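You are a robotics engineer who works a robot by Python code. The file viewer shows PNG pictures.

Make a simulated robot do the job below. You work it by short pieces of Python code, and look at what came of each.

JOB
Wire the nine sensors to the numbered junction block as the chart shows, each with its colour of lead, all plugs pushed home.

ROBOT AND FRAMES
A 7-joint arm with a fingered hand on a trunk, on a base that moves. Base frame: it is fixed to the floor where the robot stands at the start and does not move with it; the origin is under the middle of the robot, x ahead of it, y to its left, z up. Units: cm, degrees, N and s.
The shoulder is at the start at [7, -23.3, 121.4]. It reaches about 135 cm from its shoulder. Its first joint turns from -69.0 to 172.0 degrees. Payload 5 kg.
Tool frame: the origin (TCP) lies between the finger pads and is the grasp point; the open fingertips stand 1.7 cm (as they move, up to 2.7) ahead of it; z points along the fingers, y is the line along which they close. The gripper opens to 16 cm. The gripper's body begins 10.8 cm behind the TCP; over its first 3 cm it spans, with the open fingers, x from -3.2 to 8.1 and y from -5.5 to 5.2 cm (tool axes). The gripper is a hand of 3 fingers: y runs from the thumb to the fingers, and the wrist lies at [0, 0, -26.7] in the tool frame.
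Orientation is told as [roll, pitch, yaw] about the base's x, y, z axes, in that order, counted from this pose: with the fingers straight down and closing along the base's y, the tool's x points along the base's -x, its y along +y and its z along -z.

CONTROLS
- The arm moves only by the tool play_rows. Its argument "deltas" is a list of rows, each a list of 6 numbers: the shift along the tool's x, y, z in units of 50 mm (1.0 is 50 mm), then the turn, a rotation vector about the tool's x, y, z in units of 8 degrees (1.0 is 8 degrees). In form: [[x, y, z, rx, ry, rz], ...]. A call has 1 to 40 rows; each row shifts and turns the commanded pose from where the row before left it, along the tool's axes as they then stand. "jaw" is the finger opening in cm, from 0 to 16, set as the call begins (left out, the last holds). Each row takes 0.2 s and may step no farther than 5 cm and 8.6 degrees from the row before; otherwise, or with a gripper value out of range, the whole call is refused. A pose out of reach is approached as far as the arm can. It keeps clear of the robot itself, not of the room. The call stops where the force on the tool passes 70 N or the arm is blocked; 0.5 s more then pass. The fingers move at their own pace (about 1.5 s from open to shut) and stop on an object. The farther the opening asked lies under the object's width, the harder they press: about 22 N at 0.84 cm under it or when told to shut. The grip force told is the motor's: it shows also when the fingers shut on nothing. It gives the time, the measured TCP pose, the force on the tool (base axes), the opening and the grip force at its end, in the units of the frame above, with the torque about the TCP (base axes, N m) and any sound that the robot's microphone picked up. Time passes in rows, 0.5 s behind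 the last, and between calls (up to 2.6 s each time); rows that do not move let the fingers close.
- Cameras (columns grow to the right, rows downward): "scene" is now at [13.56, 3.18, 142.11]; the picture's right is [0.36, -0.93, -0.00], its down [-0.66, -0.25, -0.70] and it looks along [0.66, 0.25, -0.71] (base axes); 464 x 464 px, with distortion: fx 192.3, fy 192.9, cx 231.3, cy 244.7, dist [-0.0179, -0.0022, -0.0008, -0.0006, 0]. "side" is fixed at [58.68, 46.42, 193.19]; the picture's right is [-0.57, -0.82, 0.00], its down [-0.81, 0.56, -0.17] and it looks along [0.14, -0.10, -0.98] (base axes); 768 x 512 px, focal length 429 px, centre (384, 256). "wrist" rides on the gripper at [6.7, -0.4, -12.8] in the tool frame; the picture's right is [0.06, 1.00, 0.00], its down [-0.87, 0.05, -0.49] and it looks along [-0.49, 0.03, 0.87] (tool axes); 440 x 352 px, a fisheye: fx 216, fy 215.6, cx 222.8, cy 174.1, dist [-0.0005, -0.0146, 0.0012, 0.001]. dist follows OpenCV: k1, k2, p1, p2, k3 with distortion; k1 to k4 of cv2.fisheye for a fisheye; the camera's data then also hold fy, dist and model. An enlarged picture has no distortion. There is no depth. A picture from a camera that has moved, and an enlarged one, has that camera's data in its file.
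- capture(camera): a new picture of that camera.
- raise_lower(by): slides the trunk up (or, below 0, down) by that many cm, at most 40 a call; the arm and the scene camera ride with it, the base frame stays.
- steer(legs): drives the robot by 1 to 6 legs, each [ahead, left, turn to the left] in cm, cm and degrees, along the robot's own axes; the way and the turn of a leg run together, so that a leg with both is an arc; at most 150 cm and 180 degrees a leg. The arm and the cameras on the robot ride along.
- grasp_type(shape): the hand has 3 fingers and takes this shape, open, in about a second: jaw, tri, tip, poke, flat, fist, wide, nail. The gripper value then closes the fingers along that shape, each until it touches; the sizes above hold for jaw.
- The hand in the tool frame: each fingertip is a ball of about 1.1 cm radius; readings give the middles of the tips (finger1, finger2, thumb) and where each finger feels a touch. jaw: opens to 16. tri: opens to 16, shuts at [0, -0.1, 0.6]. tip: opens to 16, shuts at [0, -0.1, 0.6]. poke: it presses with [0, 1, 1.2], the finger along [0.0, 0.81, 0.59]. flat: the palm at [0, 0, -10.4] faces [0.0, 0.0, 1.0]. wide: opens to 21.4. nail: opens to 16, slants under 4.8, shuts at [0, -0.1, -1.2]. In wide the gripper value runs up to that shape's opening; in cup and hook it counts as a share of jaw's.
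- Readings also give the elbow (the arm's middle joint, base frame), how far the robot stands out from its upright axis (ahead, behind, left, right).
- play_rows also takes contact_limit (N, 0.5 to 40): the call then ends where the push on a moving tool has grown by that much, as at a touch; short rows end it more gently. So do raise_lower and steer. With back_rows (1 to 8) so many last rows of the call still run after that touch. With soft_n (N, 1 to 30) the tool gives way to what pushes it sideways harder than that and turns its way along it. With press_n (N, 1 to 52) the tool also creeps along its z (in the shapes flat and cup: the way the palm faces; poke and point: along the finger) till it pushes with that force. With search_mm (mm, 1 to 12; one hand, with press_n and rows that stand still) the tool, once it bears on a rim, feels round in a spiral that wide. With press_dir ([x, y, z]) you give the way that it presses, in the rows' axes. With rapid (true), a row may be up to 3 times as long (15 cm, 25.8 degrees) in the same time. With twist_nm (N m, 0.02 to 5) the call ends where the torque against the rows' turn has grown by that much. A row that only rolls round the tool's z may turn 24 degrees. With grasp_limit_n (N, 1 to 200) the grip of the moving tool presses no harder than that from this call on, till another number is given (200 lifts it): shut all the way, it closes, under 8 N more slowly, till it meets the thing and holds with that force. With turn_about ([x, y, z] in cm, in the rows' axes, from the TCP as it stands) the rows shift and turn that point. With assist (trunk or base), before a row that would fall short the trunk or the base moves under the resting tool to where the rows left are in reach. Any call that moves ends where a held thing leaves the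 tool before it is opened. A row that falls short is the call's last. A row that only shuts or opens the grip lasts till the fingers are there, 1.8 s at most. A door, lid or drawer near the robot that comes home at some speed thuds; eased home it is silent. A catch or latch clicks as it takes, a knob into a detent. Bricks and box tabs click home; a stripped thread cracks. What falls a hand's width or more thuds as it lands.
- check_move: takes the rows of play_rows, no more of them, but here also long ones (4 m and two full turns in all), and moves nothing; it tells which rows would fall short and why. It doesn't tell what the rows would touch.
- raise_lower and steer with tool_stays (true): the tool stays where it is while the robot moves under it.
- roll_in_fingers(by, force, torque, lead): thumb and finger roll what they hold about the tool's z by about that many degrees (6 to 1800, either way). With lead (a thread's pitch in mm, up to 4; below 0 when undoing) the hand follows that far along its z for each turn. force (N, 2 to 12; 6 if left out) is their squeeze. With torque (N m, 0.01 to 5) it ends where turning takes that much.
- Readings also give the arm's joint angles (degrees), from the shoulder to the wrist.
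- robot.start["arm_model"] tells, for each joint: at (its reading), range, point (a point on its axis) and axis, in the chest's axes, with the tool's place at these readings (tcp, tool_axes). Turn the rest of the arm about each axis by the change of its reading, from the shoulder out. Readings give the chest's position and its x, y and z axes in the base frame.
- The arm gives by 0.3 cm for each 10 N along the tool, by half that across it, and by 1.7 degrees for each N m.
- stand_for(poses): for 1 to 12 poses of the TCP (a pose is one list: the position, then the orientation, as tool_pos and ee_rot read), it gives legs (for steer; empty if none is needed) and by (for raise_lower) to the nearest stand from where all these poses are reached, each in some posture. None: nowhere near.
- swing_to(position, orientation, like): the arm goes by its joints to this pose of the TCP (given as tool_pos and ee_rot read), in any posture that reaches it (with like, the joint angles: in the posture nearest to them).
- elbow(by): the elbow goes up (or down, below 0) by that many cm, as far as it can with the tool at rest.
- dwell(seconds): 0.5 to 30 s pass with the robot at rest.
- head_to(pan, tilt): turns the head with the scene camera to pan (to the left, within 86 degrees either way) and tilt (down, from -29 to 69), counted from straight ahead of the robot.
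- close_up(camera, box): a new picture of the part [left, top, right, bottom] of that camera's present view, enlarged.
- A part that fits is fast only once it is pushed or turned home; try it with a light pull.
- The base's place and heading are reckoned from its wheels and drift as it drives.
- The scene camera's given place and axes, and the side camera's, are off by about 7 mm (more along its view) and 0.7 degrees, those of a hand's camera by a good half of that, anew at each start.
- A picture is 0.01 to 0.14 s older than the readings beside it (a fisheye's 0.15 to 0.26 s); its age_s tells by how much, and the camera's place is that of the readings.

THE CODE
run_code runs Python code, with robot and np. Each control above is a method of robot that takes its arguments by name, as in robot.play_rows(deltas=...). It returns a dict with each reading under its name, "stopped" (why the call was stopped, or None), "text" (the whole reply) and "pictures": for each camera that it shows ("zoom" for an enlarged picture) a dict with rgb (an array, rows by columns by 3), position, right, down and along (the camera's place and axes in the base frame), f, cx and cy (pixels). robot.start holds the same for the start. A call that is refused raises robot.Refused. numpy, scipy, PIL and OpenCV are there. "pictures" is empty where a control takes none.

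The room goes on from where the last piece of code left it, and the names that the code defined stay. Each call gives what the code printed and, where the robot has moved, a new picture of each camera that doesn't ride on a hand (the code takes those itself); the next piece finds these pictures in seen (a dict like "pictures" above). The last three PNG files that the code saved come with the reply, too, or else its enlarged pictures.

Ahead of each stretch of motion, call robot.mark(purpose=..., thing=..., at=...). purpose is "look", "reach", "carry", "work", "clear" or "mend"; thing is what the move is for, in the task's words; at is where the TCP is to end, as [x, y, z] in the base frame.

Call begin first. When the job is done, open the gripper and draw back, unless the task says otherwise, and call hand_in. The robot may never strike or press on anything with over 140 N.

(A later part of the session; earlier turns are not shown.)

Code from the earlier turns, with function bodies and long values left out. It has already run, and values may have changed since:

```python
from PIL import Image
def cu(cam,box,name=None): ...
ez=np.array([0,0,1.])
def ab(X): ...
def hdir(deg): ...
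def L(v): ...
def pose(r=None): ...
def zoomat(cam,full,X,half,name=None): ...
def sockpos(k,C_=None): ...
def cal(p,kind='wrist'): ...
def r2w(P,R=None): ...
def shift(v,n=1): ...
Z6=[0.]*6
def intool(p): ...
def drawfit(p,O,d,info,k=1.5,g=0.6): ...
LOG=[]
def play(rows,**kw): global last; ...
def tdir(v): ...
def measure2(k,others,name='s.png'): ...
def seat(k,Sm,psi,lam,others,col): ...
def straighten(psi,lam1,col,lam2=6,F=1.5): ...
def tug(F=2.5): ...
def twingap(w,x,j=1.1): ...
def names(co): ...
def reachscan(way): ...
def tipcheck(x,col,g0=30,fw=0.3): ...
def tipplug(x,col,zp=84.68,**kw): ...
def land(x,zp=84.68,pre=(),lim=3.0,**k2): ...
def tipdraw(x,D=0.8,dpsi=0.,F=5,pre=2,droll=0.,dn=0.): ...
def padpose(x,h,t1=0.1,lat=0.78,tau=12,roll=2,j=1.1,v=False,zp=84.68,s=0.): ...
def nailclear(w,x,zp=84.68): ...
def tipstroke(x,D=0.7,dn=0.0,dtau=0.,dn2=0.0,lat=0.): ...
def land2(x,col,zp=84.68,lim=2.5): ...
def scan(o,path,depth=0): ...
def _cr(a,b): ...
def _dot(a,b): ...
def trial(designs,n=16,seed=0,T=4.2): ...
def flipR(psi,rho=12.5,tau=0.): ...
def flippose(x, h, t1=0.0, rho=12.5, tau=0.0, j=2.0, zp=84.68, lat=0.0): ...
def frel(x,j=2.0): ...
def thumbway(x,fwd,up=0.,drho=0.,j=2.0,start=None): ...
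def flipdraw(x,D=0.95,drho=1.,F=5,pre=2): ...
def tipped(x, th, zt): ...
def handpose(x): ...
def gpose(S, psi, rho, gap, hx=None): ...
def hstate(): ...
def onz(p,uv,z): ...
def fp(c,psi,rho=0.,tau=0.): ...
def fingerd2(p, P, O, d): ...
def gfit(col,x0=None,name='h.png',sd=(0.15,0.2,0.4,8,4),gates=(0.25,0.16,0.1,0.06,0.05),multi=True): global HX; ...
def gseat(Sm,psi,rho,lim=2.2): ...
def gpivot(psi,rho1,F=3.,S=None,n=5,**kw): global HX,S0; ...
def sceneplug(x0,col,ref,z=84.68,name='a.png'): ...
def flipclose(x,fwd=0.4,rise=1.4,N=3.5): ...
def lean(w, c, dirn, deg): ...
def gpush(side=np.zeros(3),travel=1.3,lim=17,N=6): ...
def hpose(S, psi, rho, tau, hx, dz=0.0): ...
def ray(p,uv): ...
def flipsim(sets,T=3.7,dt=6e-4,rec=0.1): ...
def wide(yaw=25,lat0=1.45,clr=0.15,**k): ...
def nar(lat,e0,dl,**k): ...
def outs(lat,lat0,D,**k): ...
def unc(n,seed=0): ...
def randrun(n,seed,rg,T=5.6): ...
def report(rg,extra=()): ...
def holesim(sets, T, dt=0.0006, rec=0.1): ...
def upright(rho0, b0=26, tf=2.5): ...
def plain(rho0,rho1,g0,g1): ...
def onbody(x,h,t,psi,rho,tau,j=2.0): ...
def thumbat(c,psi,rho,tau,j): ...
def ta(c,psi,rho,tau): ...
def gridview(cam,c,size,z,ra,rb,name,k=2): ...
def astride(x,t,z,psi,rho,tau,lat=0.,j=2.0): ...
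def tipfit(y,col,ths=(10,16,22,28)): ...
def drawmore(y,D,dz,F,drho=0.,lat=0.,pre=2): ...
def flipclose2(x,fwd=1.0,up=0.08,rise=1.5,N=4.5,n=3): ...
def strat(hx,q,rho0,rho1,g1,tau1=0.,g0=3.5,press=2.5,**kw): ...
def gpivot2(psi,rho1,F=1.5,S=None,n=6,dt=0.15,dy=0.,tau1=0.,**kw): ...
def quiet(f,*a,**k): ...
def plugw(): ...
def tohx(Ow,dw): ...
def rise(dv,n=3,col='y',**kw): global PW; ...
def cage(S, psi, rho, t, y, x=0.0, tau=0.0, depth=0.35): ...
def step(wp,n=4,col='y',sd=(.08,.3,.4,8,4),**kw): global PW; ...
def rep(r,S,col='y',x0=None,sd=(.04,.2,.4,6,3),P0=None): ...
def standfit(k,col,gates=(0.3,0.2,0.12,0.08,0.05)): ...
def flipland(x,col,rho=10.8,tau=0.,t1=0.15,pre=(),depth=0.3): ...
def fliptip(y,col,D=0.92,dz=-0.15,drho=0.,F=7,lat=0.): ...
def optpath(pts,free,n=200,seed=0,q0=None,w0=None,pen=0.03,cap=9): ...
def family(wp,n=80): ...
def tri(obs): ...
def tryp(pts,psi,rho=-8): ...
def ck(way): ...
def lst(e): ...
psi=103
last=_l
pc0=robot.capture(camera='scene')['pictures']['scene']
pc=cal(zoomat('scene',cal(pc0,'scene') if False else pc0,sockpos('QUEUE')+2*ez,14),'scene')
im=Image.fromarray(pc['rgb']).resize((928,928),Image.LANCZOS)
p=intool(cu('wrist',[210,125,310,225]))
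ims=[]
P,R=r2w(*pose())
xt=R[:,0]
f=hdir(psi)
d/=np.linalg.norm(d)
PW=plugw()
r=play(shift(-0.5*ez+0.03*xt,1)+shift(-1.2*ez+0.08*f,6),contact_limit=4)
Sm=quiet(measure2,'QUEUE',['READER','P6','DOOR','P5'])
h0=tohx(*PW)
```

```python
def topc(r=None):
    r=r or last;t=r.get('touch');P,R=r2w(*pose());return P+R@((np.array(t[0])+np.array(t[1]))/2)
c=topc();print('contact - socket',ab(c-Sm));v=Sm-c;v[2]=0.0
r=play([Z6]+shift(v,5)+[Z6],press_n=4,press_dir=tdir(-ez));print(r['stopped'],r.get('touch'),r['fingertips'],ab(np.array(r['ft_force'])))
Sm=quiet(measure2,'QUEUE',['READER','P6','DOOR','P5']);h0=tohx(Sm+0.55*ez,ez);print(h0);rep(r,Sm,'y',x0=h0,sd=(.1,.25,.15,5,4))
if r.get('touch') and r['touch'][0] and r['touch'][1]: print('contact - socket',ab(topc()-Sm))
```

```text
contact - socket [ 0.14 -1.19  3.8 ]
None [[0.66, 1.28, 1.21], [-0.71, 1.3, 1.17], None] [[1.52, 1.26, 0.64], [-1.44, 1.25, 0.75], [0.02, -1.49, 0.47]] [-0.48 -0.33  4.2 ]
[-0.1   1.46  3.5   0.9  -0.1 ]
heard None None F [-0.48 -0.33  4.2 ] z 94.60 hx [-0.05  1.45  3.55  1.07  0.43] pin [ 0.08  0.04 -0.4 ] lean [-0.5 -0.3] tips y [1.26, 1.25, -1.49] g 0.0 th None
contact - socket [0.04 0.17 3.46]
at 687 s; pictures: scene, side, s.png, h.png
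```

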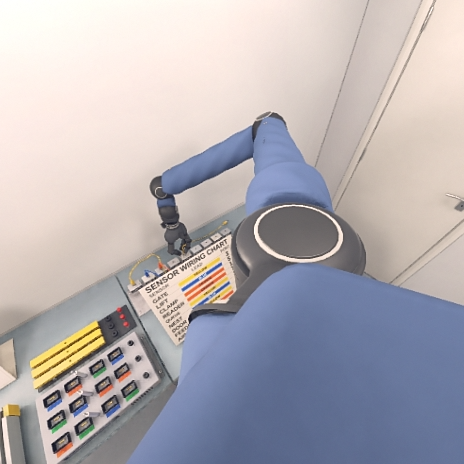

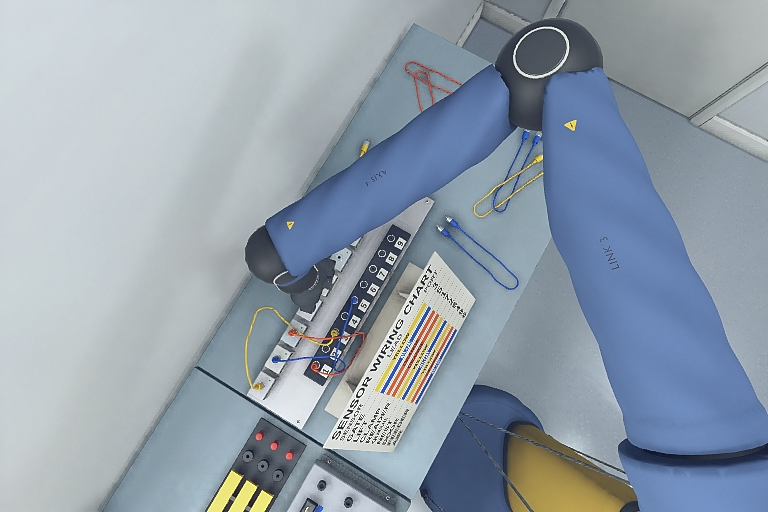

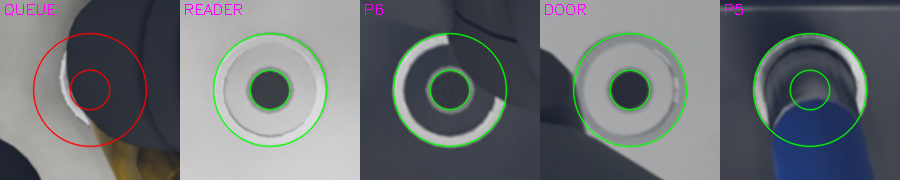

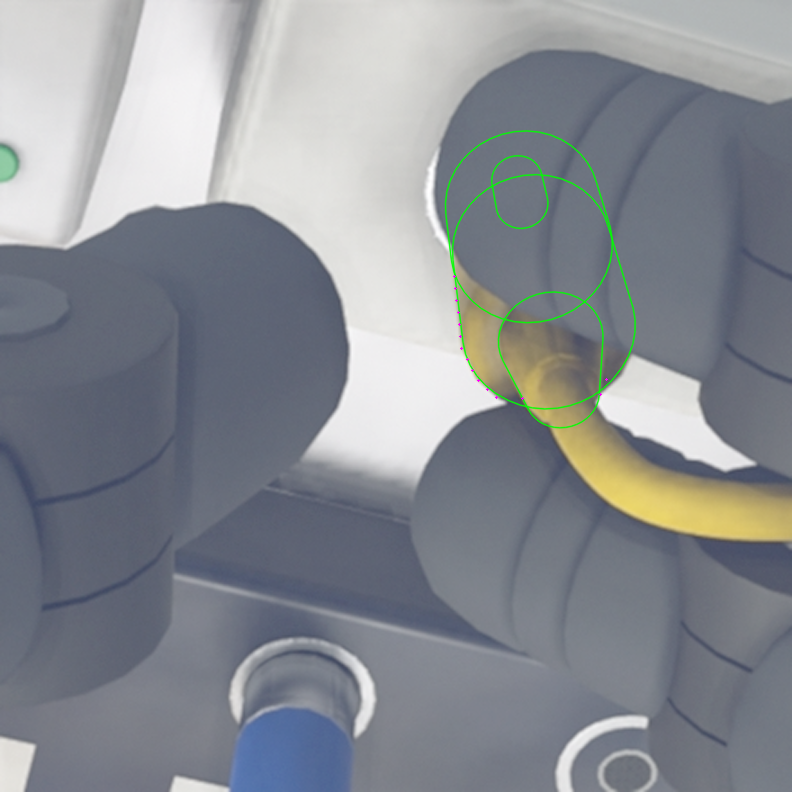

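```python
P0=pose()[0].copy()
r=play(shift(-0.08*f-0.85*ez,7),contact_limit=10);print('down %.2f'%(P0[2]-pose()[0][2]),r.get('touch'))
Sm=quiet(measure2,'QUEUE',['READER','P6','DOOR','P5']);h0=tohx(Sm+0.2*ez,ez);print(h0);rep(r,Sm,'y',x0=h0,sd=(.1,.25,.3,5,4))
```

```text
down 0.78 [[0.58, 1.59, 0.69], [-0.79, 1.38, 0.75], None]
[-0.12  1.32  3.02  0.9  -0.1 ]
heard None None F [0.02 0.98 3.  ] z 93.82 hx [-0.1   1.59  3.07  2.85 -1.85] pin [-0.06 -0.16 -0.75] lean [ 2.1 -1.5] tips y [1.55, 1.52, -1.49] g 0.0 th None
at 689 s; pictures: scene, side, s.png, h.png
```

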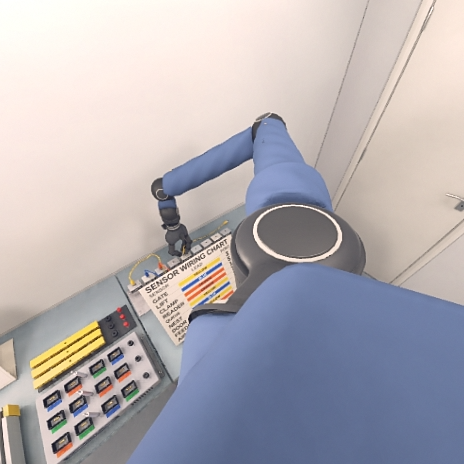

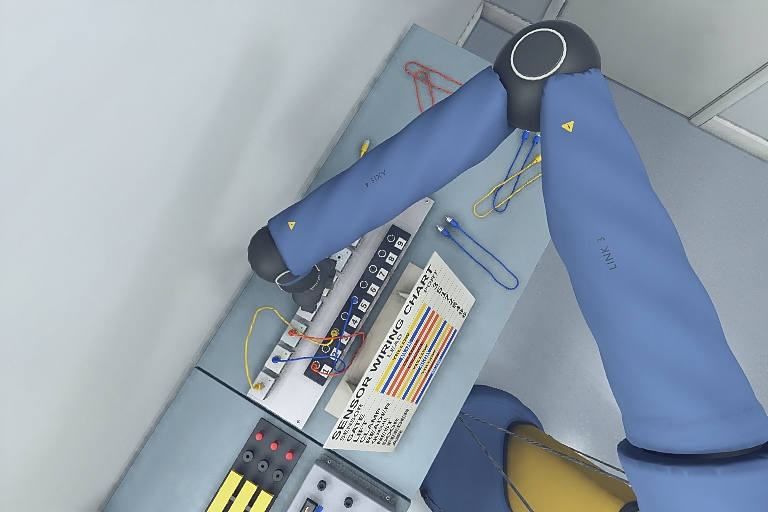

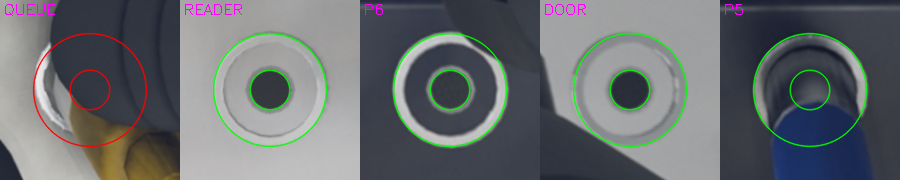

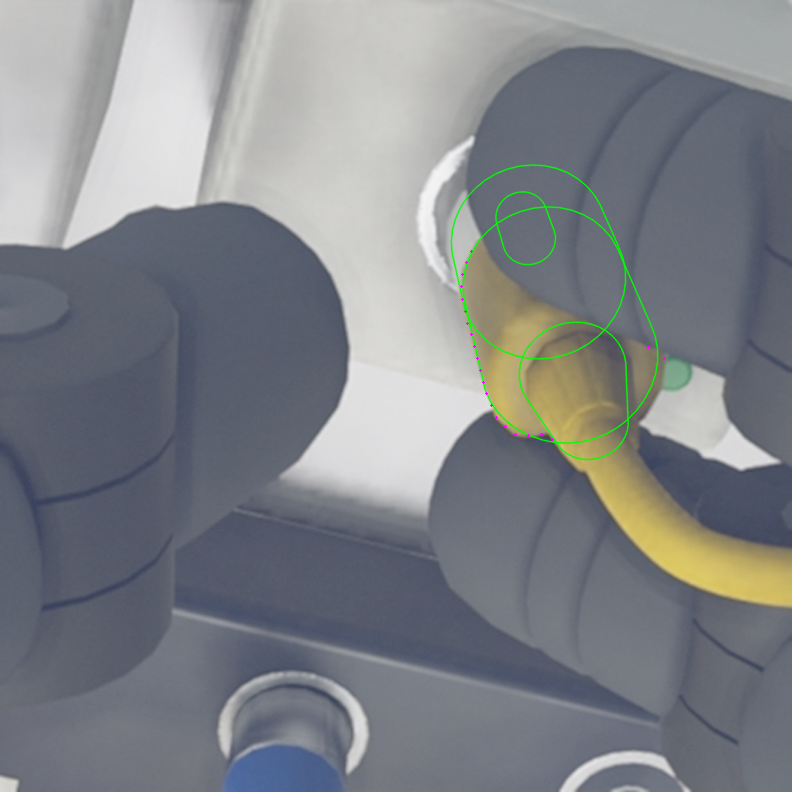

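```python
def pstep(v,n=2,k='QUEUE',oth=['READER','P6','DOOR','P5'],col='y',**kw):
    global Sm
    P0=pose()[0].copy();r=play(shift(v,n)+[Z6]*2,**kw);print('down %.2f'%(P0[2]-pose()[0][2]),r.get('touch'))
    Sm=quiet(measure2,k,oth);h0=tohx(Sm+0.4*ez,ez);print('upright 0.5 deep',h0);rep(r,Sm,col,x0=h0,sd=(.15,.25,.25,5,4));return r
r=pstep(0.2*f-0.25*ez)
```

```text
down 0.24 [[0.65, 1.26, 0.59], [-0.8, 1.46, 0.61], None]
upright 0.5 deep [-0.08  1.5   2.62  0.9  -0.1 ]
heard None None F [-0.06 -0.59  3.32] z 93.58 hx [-0.06  1.37  2.61 -2.11 -0.32] pin [ 0.02 -0.03 -0.49] lean [-0.5  3. ] tips y [1.29, 1.23, -1.49] g 0.1 th None
at 691 s; pictures: scene, side, s.png, h.png
```

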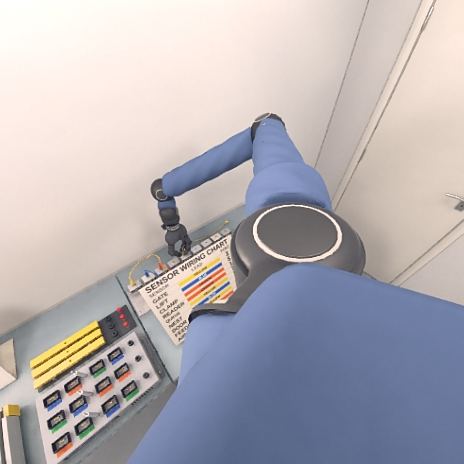

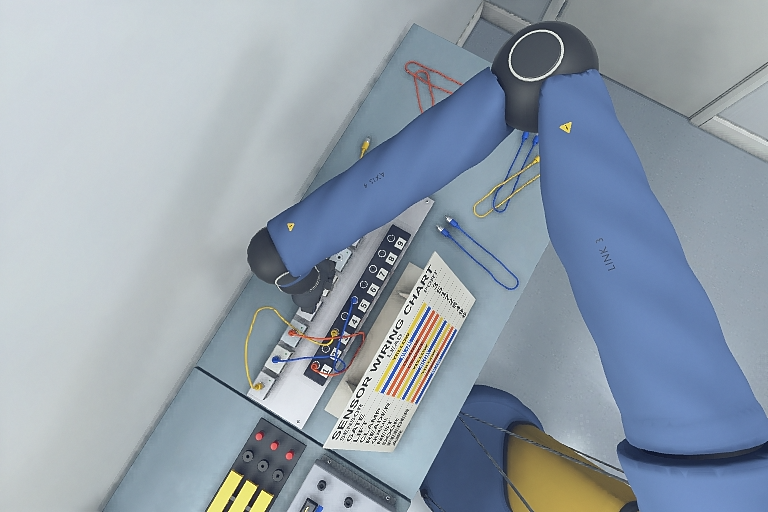

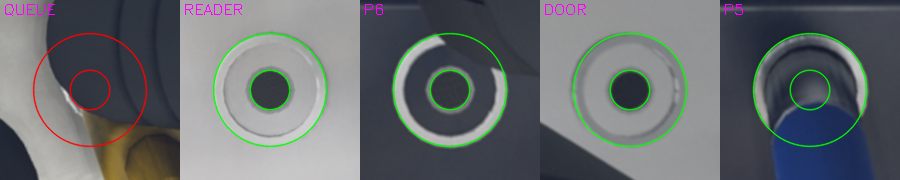

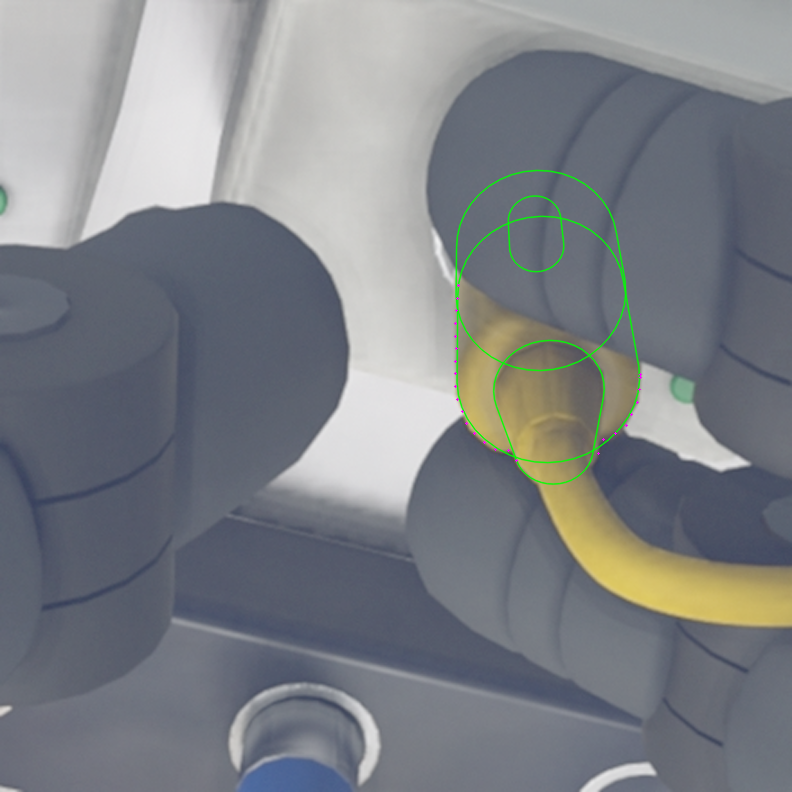

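```python
_l=last
for j in list(range(119,123))+list(range(186,197))+list(range(207,len(LOG))):
    last=LOG[j];P,R=r2w(*pose());Rr=pose()[1];F=Rr.T@np.array(last.get('mean force',last['ft_force']));T=Rr.T@np.array(last['torque'])*100
    print(j,'z %.2f'%P[2],'Ft',F.round(1),'Tq',T.round(0),last['opening'],last['grip_force'],last['fingertips'][:2],last.get('touch'))
last=_l
```

```text
119 z 93.43 Ft [-0.2 -1.4 -1. ] Tq [ 5. -2.  1.] 0.07 4.0 [[1.5, 0.6, 0.61], [-1.5, 0.69, 0.59]] [[0.7, 0.46, 0.52], [-0.7, 0.5, 0.57], [-0.06, -0.66, 0.9]]
120 z 93.46 Ft [-0.1  1.8 -1.5] Tq [-6. -2.  1.] 0.04 3.7 [[1.5, 0.6, 0.61], [-1.5, 0.69, 0.59]] [[0.74, 0.56, 0.44], [-0.72, 0.45, 0.6], [-0.05, -0.5, 0.72]]
121 z 92.66 Ft [-1.9  1.4 -9.2] Tq [-4. -7.  2.] 0.04 6.0 [[1.53, 0.44, 0.54], [-1.48, 0.61, 0.59]] [[0.71, 0.49, 0.41], [-0.65, 0.42, 0.6], [-0.14, -0.41, 0.64]]
122 z 92.58 Ft [-0.9 -2.5  1.7] Tq [ 6. -2. -3.] 0.0 6.1 [[1.52, 0.36, 0.54], [-1.48, 0.61, 0.59]] [[0.65, 0.49, 0.44], [-0.62, 0.38, 0.61], [-0.08, -0.38, 0.72]]
186 z 92.27 Ft [ 0.2 -0.9 -0.4] Tq [-1.  1.  1.] 0.69 0.0 [[1.53, 1.4, 0.72], [-1.47, 1.53, 0.73]] [[0.63, 1.17, 1.33], None, None]
187 z 92.02 Ft [ 0.2  1.1 -1.8] Tq [-9.  0. -1.] 0.59 0.0 [[1.52, 1.4, 0.63], [-1.45, 1.26, 0.74]] [[0.73, 1.34, 1.12], [-0.68, 1.17, 1.11], None]
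188 z 90.79 Ft [ 1.8  1.5 -6.2] Tq [-12.   3.  -5.] 0.6 0.2 [[1.48, 1.4, 0.74], [-1.49, 1.25, 0.55]] [[0.76, 1.33, 0.73], [-0.7, 1.21, 0.67], None]
189 z 90.71 Ft [-0.8 -0.2 -5.1] Tq [-7. -5. -2.] 0.58 0.1 [[1.48, 1.32, 0.59], [-1.49, 1.25, 0.55]] [[0.71, 1.23, 0.75], [-0.63, 1.16, 0.53], None]
190 z 90.71 Ft [-1.2  0.5 -9.3] Tq [-17.  -5.   3.] 0.65 0.1 [[1.48, 1.32, 0.59], [-1.49, 1.25, 0.55]] [[0.68, 1.24, 0.7], [-0.68, 1.24, 0.64], None]
191 z 90.57 Ft [-1.8  0.3 -8.2] Tq [-12.  -4.   0.] 0.64 0.0 [[1.48, 1.32, 0.59], [-1.45, 1.41, 0.64]] [[0.69, 1.27, 0.52], [-0.69, 1.25, 0.71], None]
192 z 90.34 Ft [-1.6 -0.3 -8.9] Tq [-11.   1.  -0.] 0.53 0.1 [[1.51, 1.25, 0.75], [-1.45, 1.41, 0.64]] [[0.71, 1.24, 0.6], [-0.7, 1.2, 0.71], None]
193 z 90.28 Ft [-1.7  0.6 -9.1] Tq [-11.  -2.   1.] 0.68 0.0 [[1.56, 1.34, 0.56], [-1.54, 1.43, 0.6]] [[0.72, 1.34, 0.49], [-0.65, 1.16, 0.63], None]
194 z 90.53 Ft [-0.1 -1.2  2. ] Tq [ 1.  2. -0.] 0.57 0.1 [[1.57, 1.39, 0.65], [-1.5, 1.47, 0.71]] [[0.65, 1.4, 0.61], [-0.63, 1.3, 0.76], None]
195 z 89.87 Ft [-1.3 -1.9 -7.6] Tq [-11.  -2.   4.] 0.58 0.1 [[1.5, 1.56, 0.67], [-1.46, 1.24, 0.65]] [[0.76, 1.21, 0.7], [-0.7, 1.07, 0.55], None]
196 z 89.85 Ft [-0.1 -1.  -1.3] Tq [-1. -7.  3.] 1.92 0.0 [[1.49, 2.02, 0.56], [-1.49, 2.14, 0.59]] None
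207 z 93.63 Ft [-0.1 -0.4 -2.6] Tq [ 1.  0. -2.] 0.7 3.5 [[1.49, 0.72, 0.49], [-1.5, 0.76, 0.62]] [[0.68, 0.3, 0.52], [-0.77, 0.3, 0.36], [0.06, -0.84, 0.76]]
208 z 92.72 Ft [ 0.3 -1.2 -3.1] Tq [ 1.  2. -5.] 0.23 5.0 [[1.54, 0.39, 0.42], [-1.52, 0.4, 0.55]] [[0.71, 0.57, 0.62], [-0.71, 0.41, 0.42], [-0.1, -0.63, 0.65]]
209 z 92.78 Ft [-0.2 -0.2 -1.9] Tq [-3. -1.  3.] 0.1 3.8 [[1.55, 0.29, 0.45], [-1.52, 0.4, 0.55]] [[0.73, 0.29, 0.83], [-0.77, 0.47, 0.57], [-0.03, -0.29, 0.48]]
210 z 92.69 Ft [-0.2  0.5 -0.9] Tq [-1.  1.  3.] 0.02 1.5 [[1.55, 0.29, 0.45], [-1.49, 0.41, 0.55]] [[0.76, 0.32, 0.99], [-0.69, 0.48, 0.49], None]
211 z 92.34 Ft [-0.8  0.3 -2.2] Tq [2. 0. 0.] 0.02 1.4 [[1.51, 0.22, 0.66], [-1.46, 0.16, 0.58]] [[0.71, 0.29, 0.49], [-0.79, 0.35, 0.54], [0.12, -0.45, 0.55]]
212 z 92.39 Ft [-0.8  0.1 -1.6] Tq [-2. -3. -4.] 0.02 4.6 [[1.45, 0.11, 0.61], [-1.46, 0.16, 0.58]] [[0.7, 0.14, 0.31], [-0.76, 0.42, 0.57], [0.05, -0.38, 0.53]]
213 z 92.20 Ft [-0.2  0.4 -0.4] Tq [-1. -2. -1.] 0.02 10.3 [[1.49, -0.01, 0.58], [-1.49, 0.07, 0.46]] [None, [-0.76, 0.26, 0.35], [0.13, -0.3, 0.44]]
214 z 92.79 Ft [ 0.3 -0.2  1. ] Tq [ 4.  3. -2.] 0.02 14.9 [[1.47, 0.14, 0.5], [-1.53, 0.07, 0.45]] None
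215 z 94.53 Ft [-0.4 -0.3  0.3] Tq [-1.  3. -1.] 0.02 14.2 [[1.49, -0.12, 0.48], [-1.47, -0.09, 0.53]] None
216 z 94.57 Ft [ 0.1 -0.7 -0.8] Tq [-1. -2. -1.] 0.67 0.1 [[1.48, 1.41, 0.53], [-1.44, 1.46, 0.64]] [[0.54, 1.66, 1.04], [-0.68, 1.68, 1.21], None]
217 z 94.46 Ft [-0.1  0.  -0.1] Tq [-4. -2.  2.] 0.63 0.0 [[1.48, 1.41, 0.53], [-1.54, 1.47, 0.7]] None
218 z 94.81 Ft [ 0.4 -0.1  0.1] Tq [ 3. -2. -3.] 0.63 0.2 [[1.48, 1.41, 0.53], [-1.54, 1.47, 0.7]] None
219 z 94.69 Ft [ 0.3  0.5 -2.8] Tq [-1.  0.  0.] 0.65 0.1 [[1.48, 1.41, 0.53], [-1.49, 1.32, 0.62]] [[0.67, 1.35, 1.2], [-0.72, 1.14, 1.25], None]
220 z 94.60 Ft [-0.5  0.3 -4.2] Tq [-6.  1. -3.] 0.56 0.0 [[1.52, 1.26, 0.64], [-1.44, 1.25, 0.75]] [[0.66, 1.28, 1.21], [-0.71, 1.3, 1.17], None]
221 z 93.82 Ft [ 0.2 -0.9 -3. ] Tq [-2.  4. -1.] 0.5 0.0 [[1.56, 1.55, 0.79], [-1.49, 1.52, 0.77]] [[0.58, 1.59, 0.69], [-0.79, 1.38, 0.75], None]
222 z 93.58 Ft [-0.2  0.6 -3.3] Tq [-3.  0.  2.] 0.53 0.1 [[1.49, 1.29, 0.64], [-1.4, 1.23, 0.74]] [[0.65, 1.26, 0.59], [-0.8, 1.46, 0.61], None]
at 691 s; pictures: none, as the robot has not moved
```

```python
pc0=robot.capture(camera='scene')['pictures']['scene'];pc=cal(zoomat('scene',pc0,sockpos('QUEUE')+2*ez,14),'scene')
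im=Image.fromarray(pc['rgb']).resize((928,928),Image.LANCZOS);im.save('a.png')
cu('wrist',[215,135,265,185]);p=intool(cu('wrist',[212,132,268,188]));Image.fromarray(np.clip(255*(p['rgb']/255.)**0.6,0,255).astype(np.uint8)).resize((880,880),Image.LANCZOS).save('b.png')
```

```text
at 691 s; pictures: a.png, b.png
```

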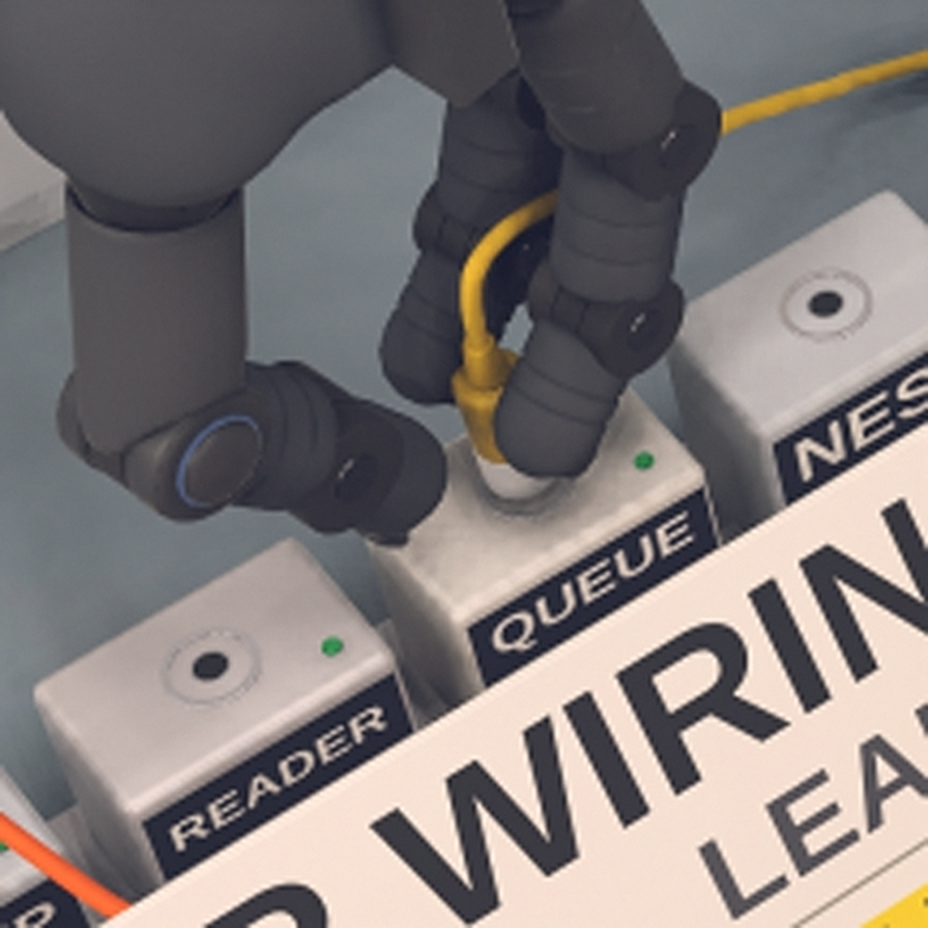

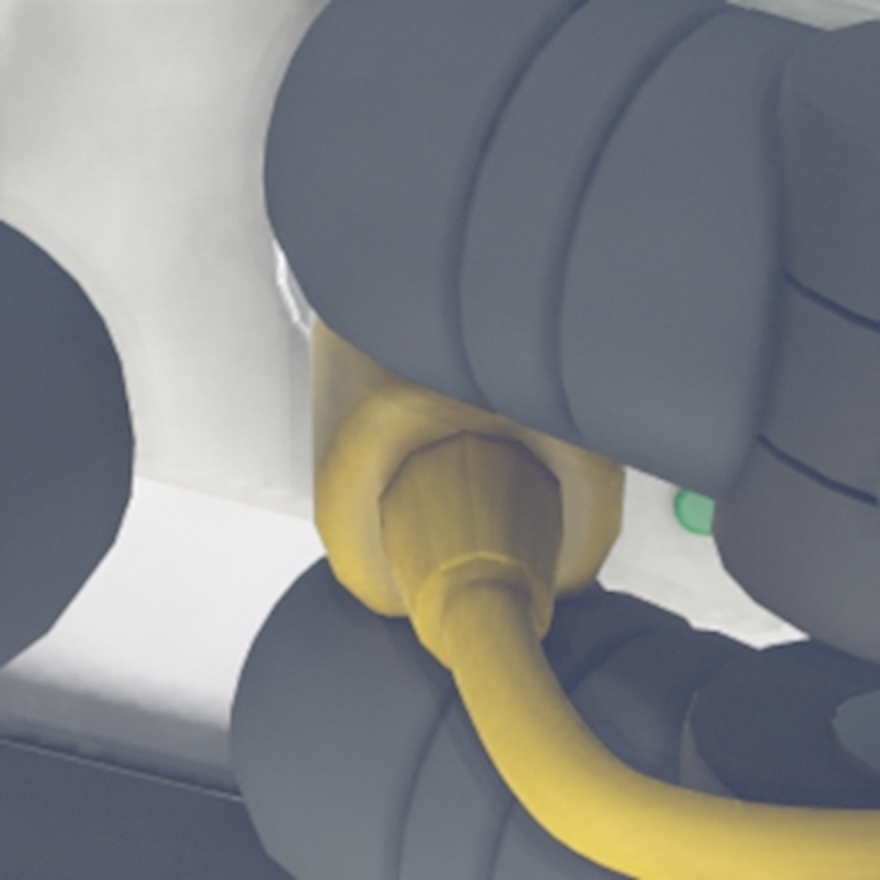

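```python
r=pstep(-0.1*f-0.33*ez,3)
```

```text
down 0.33 [[0.72, 1.57, 0.57], [-0.82, 1.52, 0.63], None]
upright 0.5 deep [-0.02  1.52  2.3   0.9  -0.1 ]
heard None None F [0.32 0.02 1.27] z 93.25 hx [-0.04  1.58  2.22  1.58  0.09] pin [ 0.   -0.04 -0.41] lean [-0.  -0.7] tips y [1.36, 1.51, -1.49] g 0.1 th None
at 693 s; pictures: scene, side, s.png, h.png
```

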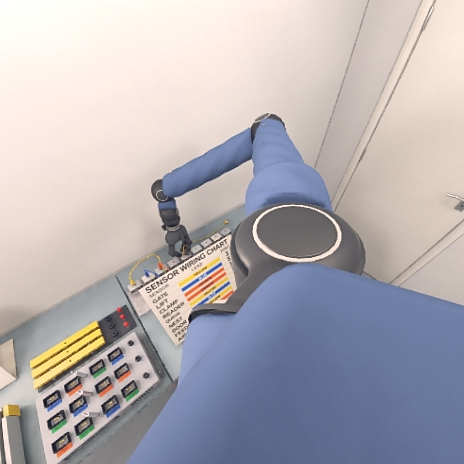

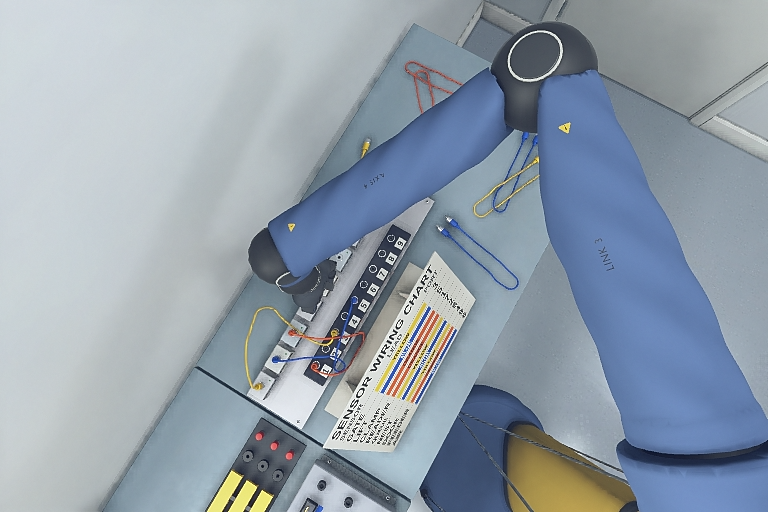

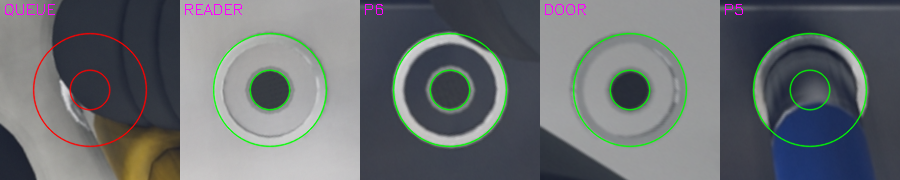

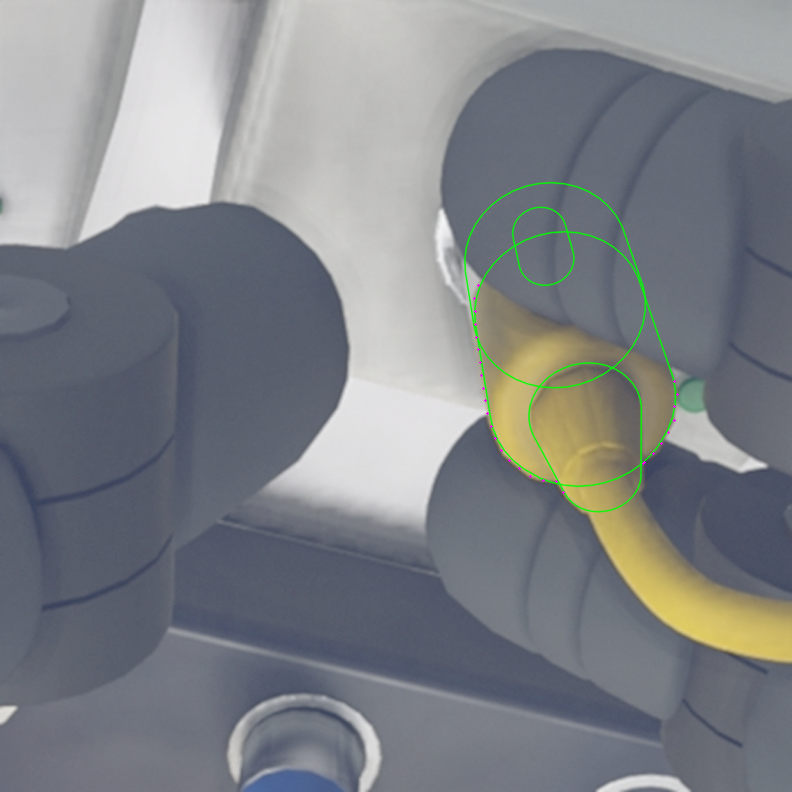

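```python
P0=pose()[0].copy();r=play(shift(-0.3*ez,2),contact_limit=4);print('down %.2f'%(P0[2]-pose()[0][2]),r.get('touch'),r['stopped'],r['fingertips'],r['ft_force'],r['joint angles'])
Sm=quiet(measure2,'QUEUE',['READER','P6','DOOR','P5']);h0=tohx(Sm+0.45*ez,ez);print(h0);rep(r,Sm,'y',x0=h0,sd=(.15,.25,.25,5,4))
print(r['text'])
```

```text
down 0.31 [[0.59, 1.4, 0.46], [-0.84, 1.41, 0.48], None] None [[1.43, 1.3, 0.58], [-1.5, 1.31, 0.63], [0.02, -1.49, 0.47]] [0.3, 0.5, 3.1] [82.3, 76.3, -109.6, 108.3, -65.2, -11.1, -135.0]
[-0.11  1.48  1.95  0.9  -0.1 ]
heard None None F [0.48 0.33 3.1 ] z 92.94 hx [-0.11  1.52  1.94  1.6  -0.93] pin [-0.04 -0.02 -0.44] lean [ 1.  -0.5] tips y [1.3, 1.31, -1.49] g 0.2 th None
time: 693.4
tool_pos: [75.52, 52.41, 92.94]
ee_rot: [0.9, 0.1, -142.2]
ft_force: [0.3, 0.5, 3.1]
torque: [-0.01, -0.02, 0.0]
opening: 0.54
grip_force: 0.2
shape: tip
fingertips: [[1.43, 1.3, 0.58], [-1.5, 1.31, 0.63], [0.02, -1.49, 0.47]]
touch: [[0.59, 1.4, 0.46], [-0.84, 1.41, 0.48], -]
joint angles: [82.3, 76.3, -109.6, 108.3, -65.2, -11.1, -135.0]
elbow: [70.52, 14.54, 147.72]
joints allow a turn about the tool's z of: [310.0, -30.0]
trunk travel left (down, up): [-90.4, 3.6]
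robot x, y, heading: [-4.75, 42.78, 52.3]
stands out: [65.3, 28.0, 28.0, 86.6]
chest position: [-3.82, 42.92, 151.29]
chest axes: [[0.6097, 0.7926, -0.0028], [-0.7926, 0.6097, 0.0059], [0.0064, -0.0014, 1.0]]
head pan, tilt: [-67.9, 47.9]
at 693 s; pictures: scene, side, s.png, h.png
```

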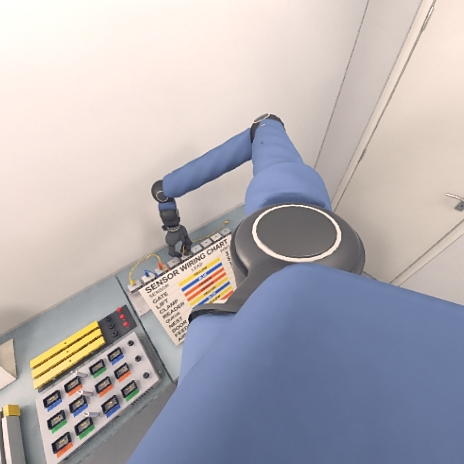

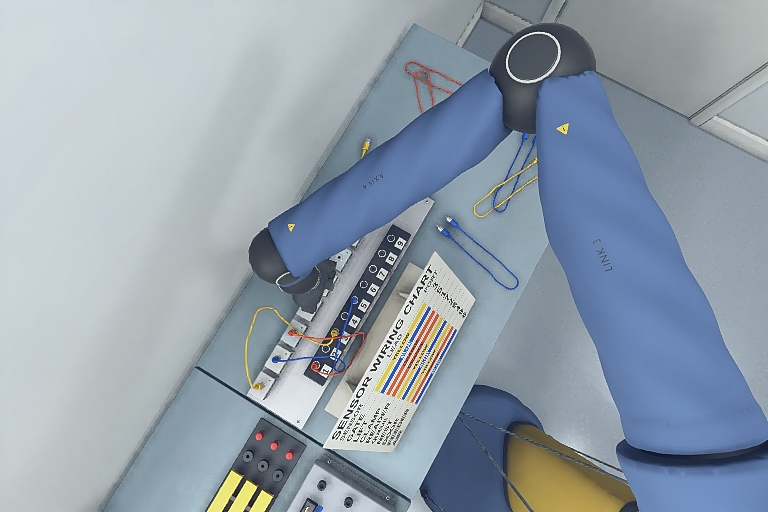

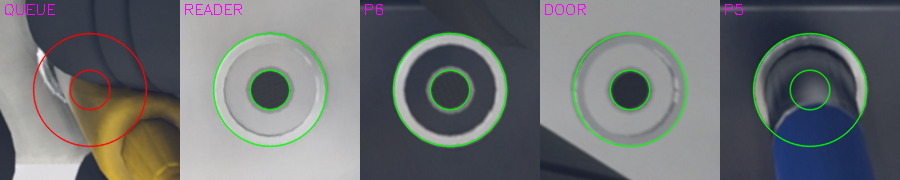

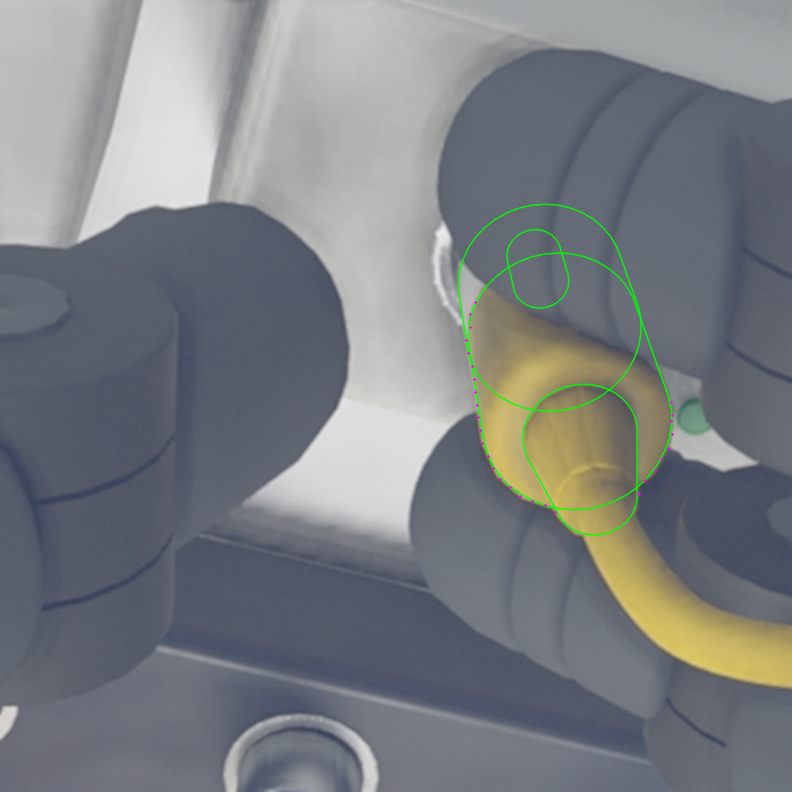

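```python
robot.mark(purpose='mend',thing='yellow plug in QUEUE',at=L(pose()[0]+2.3*ez))
P,R=r2w(*pose());xt=R[:,0]
r=pstep(-0.5*f-0.08*xt-0.05*ez,4,jaw=0,grasp_limit_n=14);print(r['fingertips'])
```

```text
down 0.27 [[0.67, 0.89, 0.22], [-0.88, 0.78, 0.16], [0.04, 0.16, 0.48]]
upright 0.5 deep [-0.04  1.08  1.85  0.8  -0.1 ]
heard None None F [-0.09  1.66  1.19] z 92.67 hx [-0.08  1.    1.99  7.56  1.96] pin [-0.03  0.39 -0.63] lean [-0.5 -7. ] tips y [0.5, 0.47, -0.58] g 13.8 th [0.04, 0.16, 0.48]
[[1.53, 0.5, 0.53], [-1.61, 0.47, 0.49], [-0.05, -0.58, 0.37]]
at 695 s; pictures: scene, side, s.png, h.png
```

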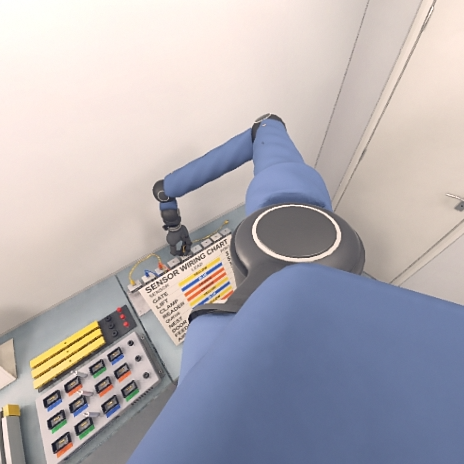

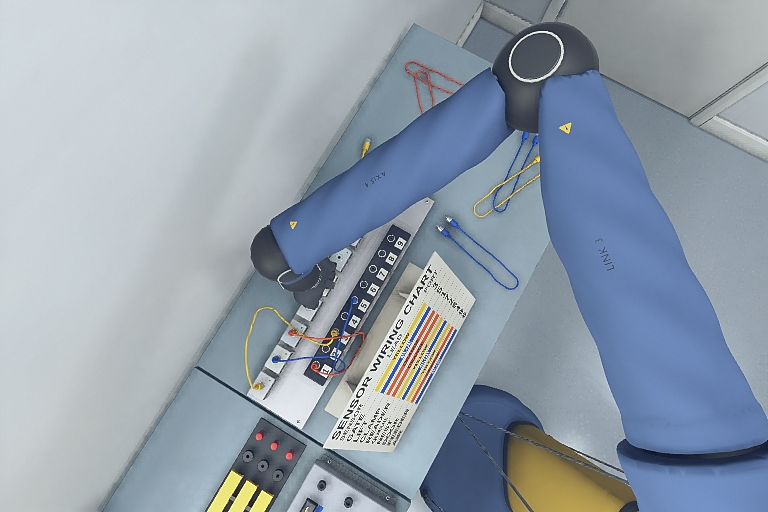

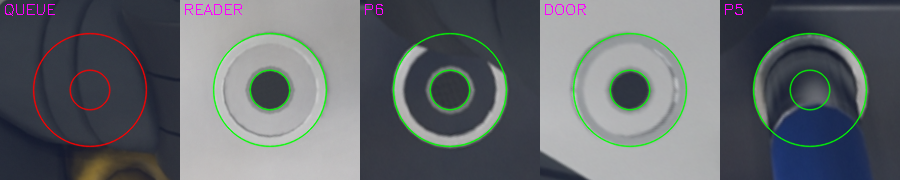

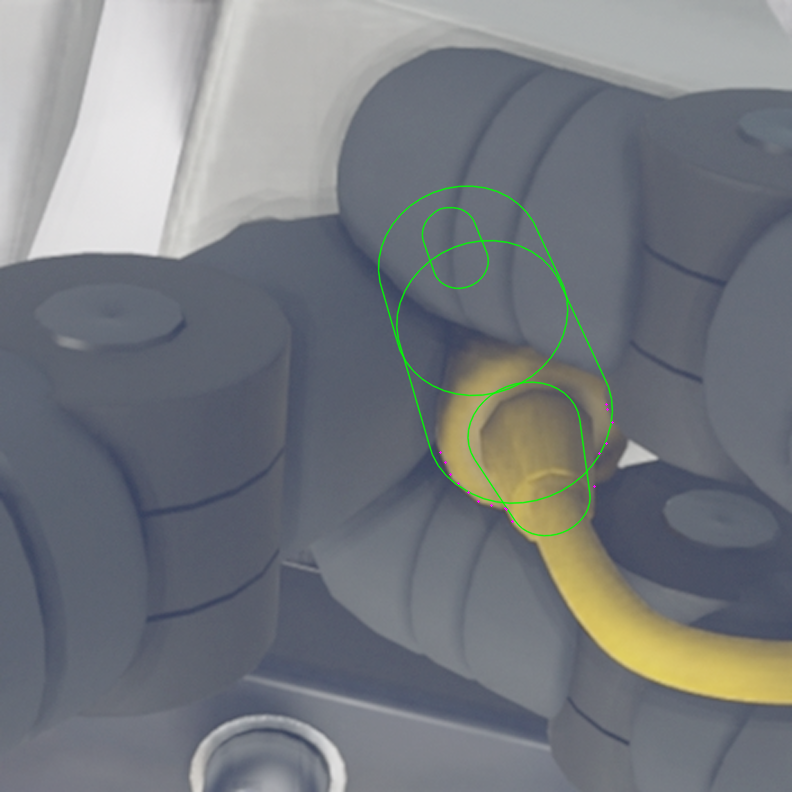

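```python
r=pstep(0.07*f-0.36*ez,3);print(r['fingertips'])
```

```text
down -0.04 [[0.68, 0.74, 0.11], None, [0.02, 0.2, 0.37]]
upright 0.5 deep [-0.08  1.15  1.75  0.8  -0.1 ]
heard None None F [-0.19  1.21  6.48] z 92.71 hx [-0.08  1.22  1.74  2.23  0.18] pin [ 0.01 -0.01 -0.49] lean [ 0.  -1.5] tips y [0.5, 0.4, -0.56] g 13.9 th [0.02, 0.2, 0.37]
[[1.53, 0.5, 0.53], [-1.55, 0.4, 0.51], [0.03, -0.56, 0.3]]
at 696 s; pictures: scene, side, s.png, h.png
```

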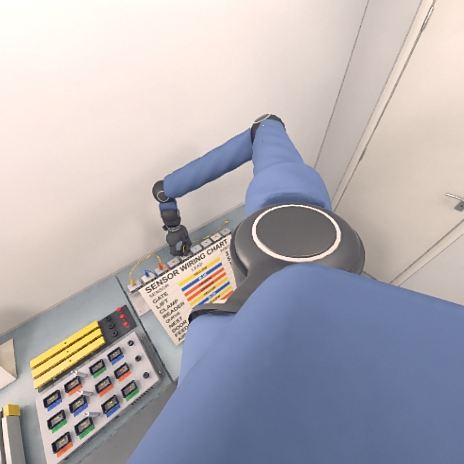

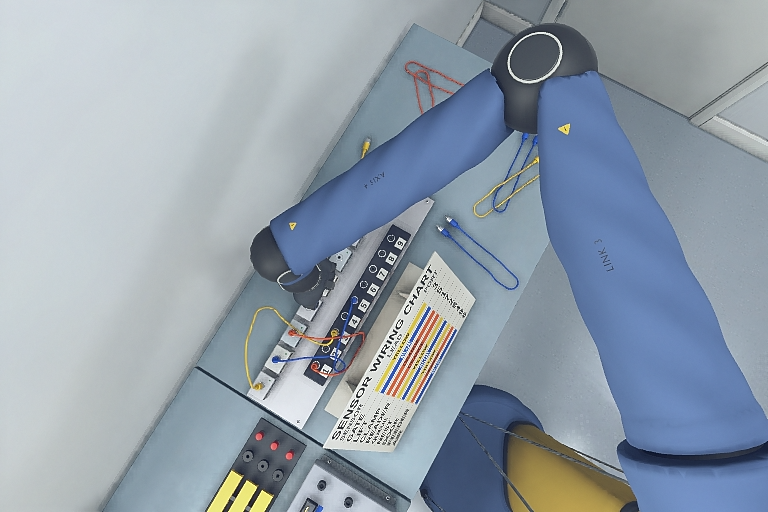

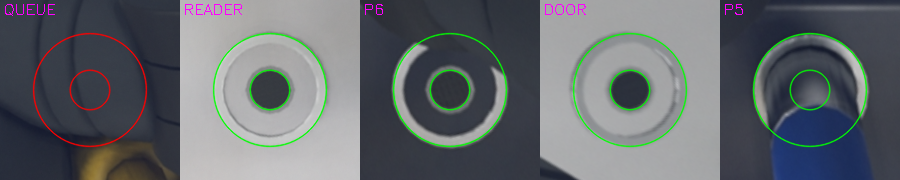

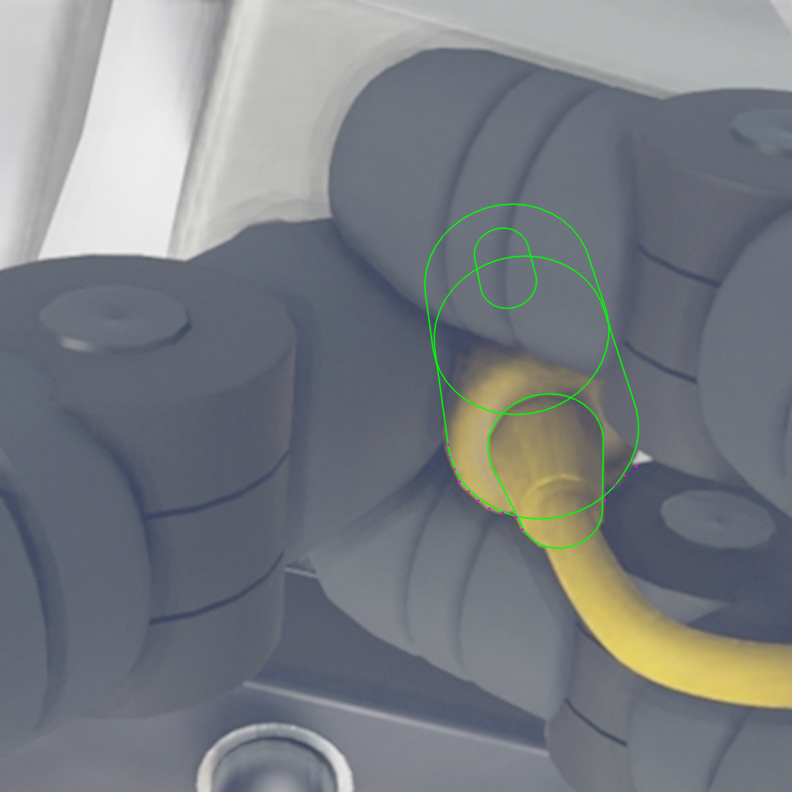

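```python
robot.mark(purpose='work',thing='yellow plug into QUEUE',at=L(pose()[0]-0.5*ez))
r=pstep(0.05*f-0.36*ez,3);print(r['fingertips'])
```

```text
down 0.29 None
upright 0.5 deep [-0.07  1.21  1.48  0.9  -0.1 ]
heard None None F [-0.35  1.1   8.38] z 92.42 hx [-0.07  1.29  1.45  2.2  -0.45] pin [-0.01 -0.04 -0.47] lean [ 0.6 -1.2] tips y [0.41, 0.33, -0.49] g 13.8 th None
[[1.48, 0.41, 0.49], [-1.54, 0.33, 0.51], [0.04, -0.49, 0.31]]
at 697 s; pictures: scene, side, s.png, h.png
```

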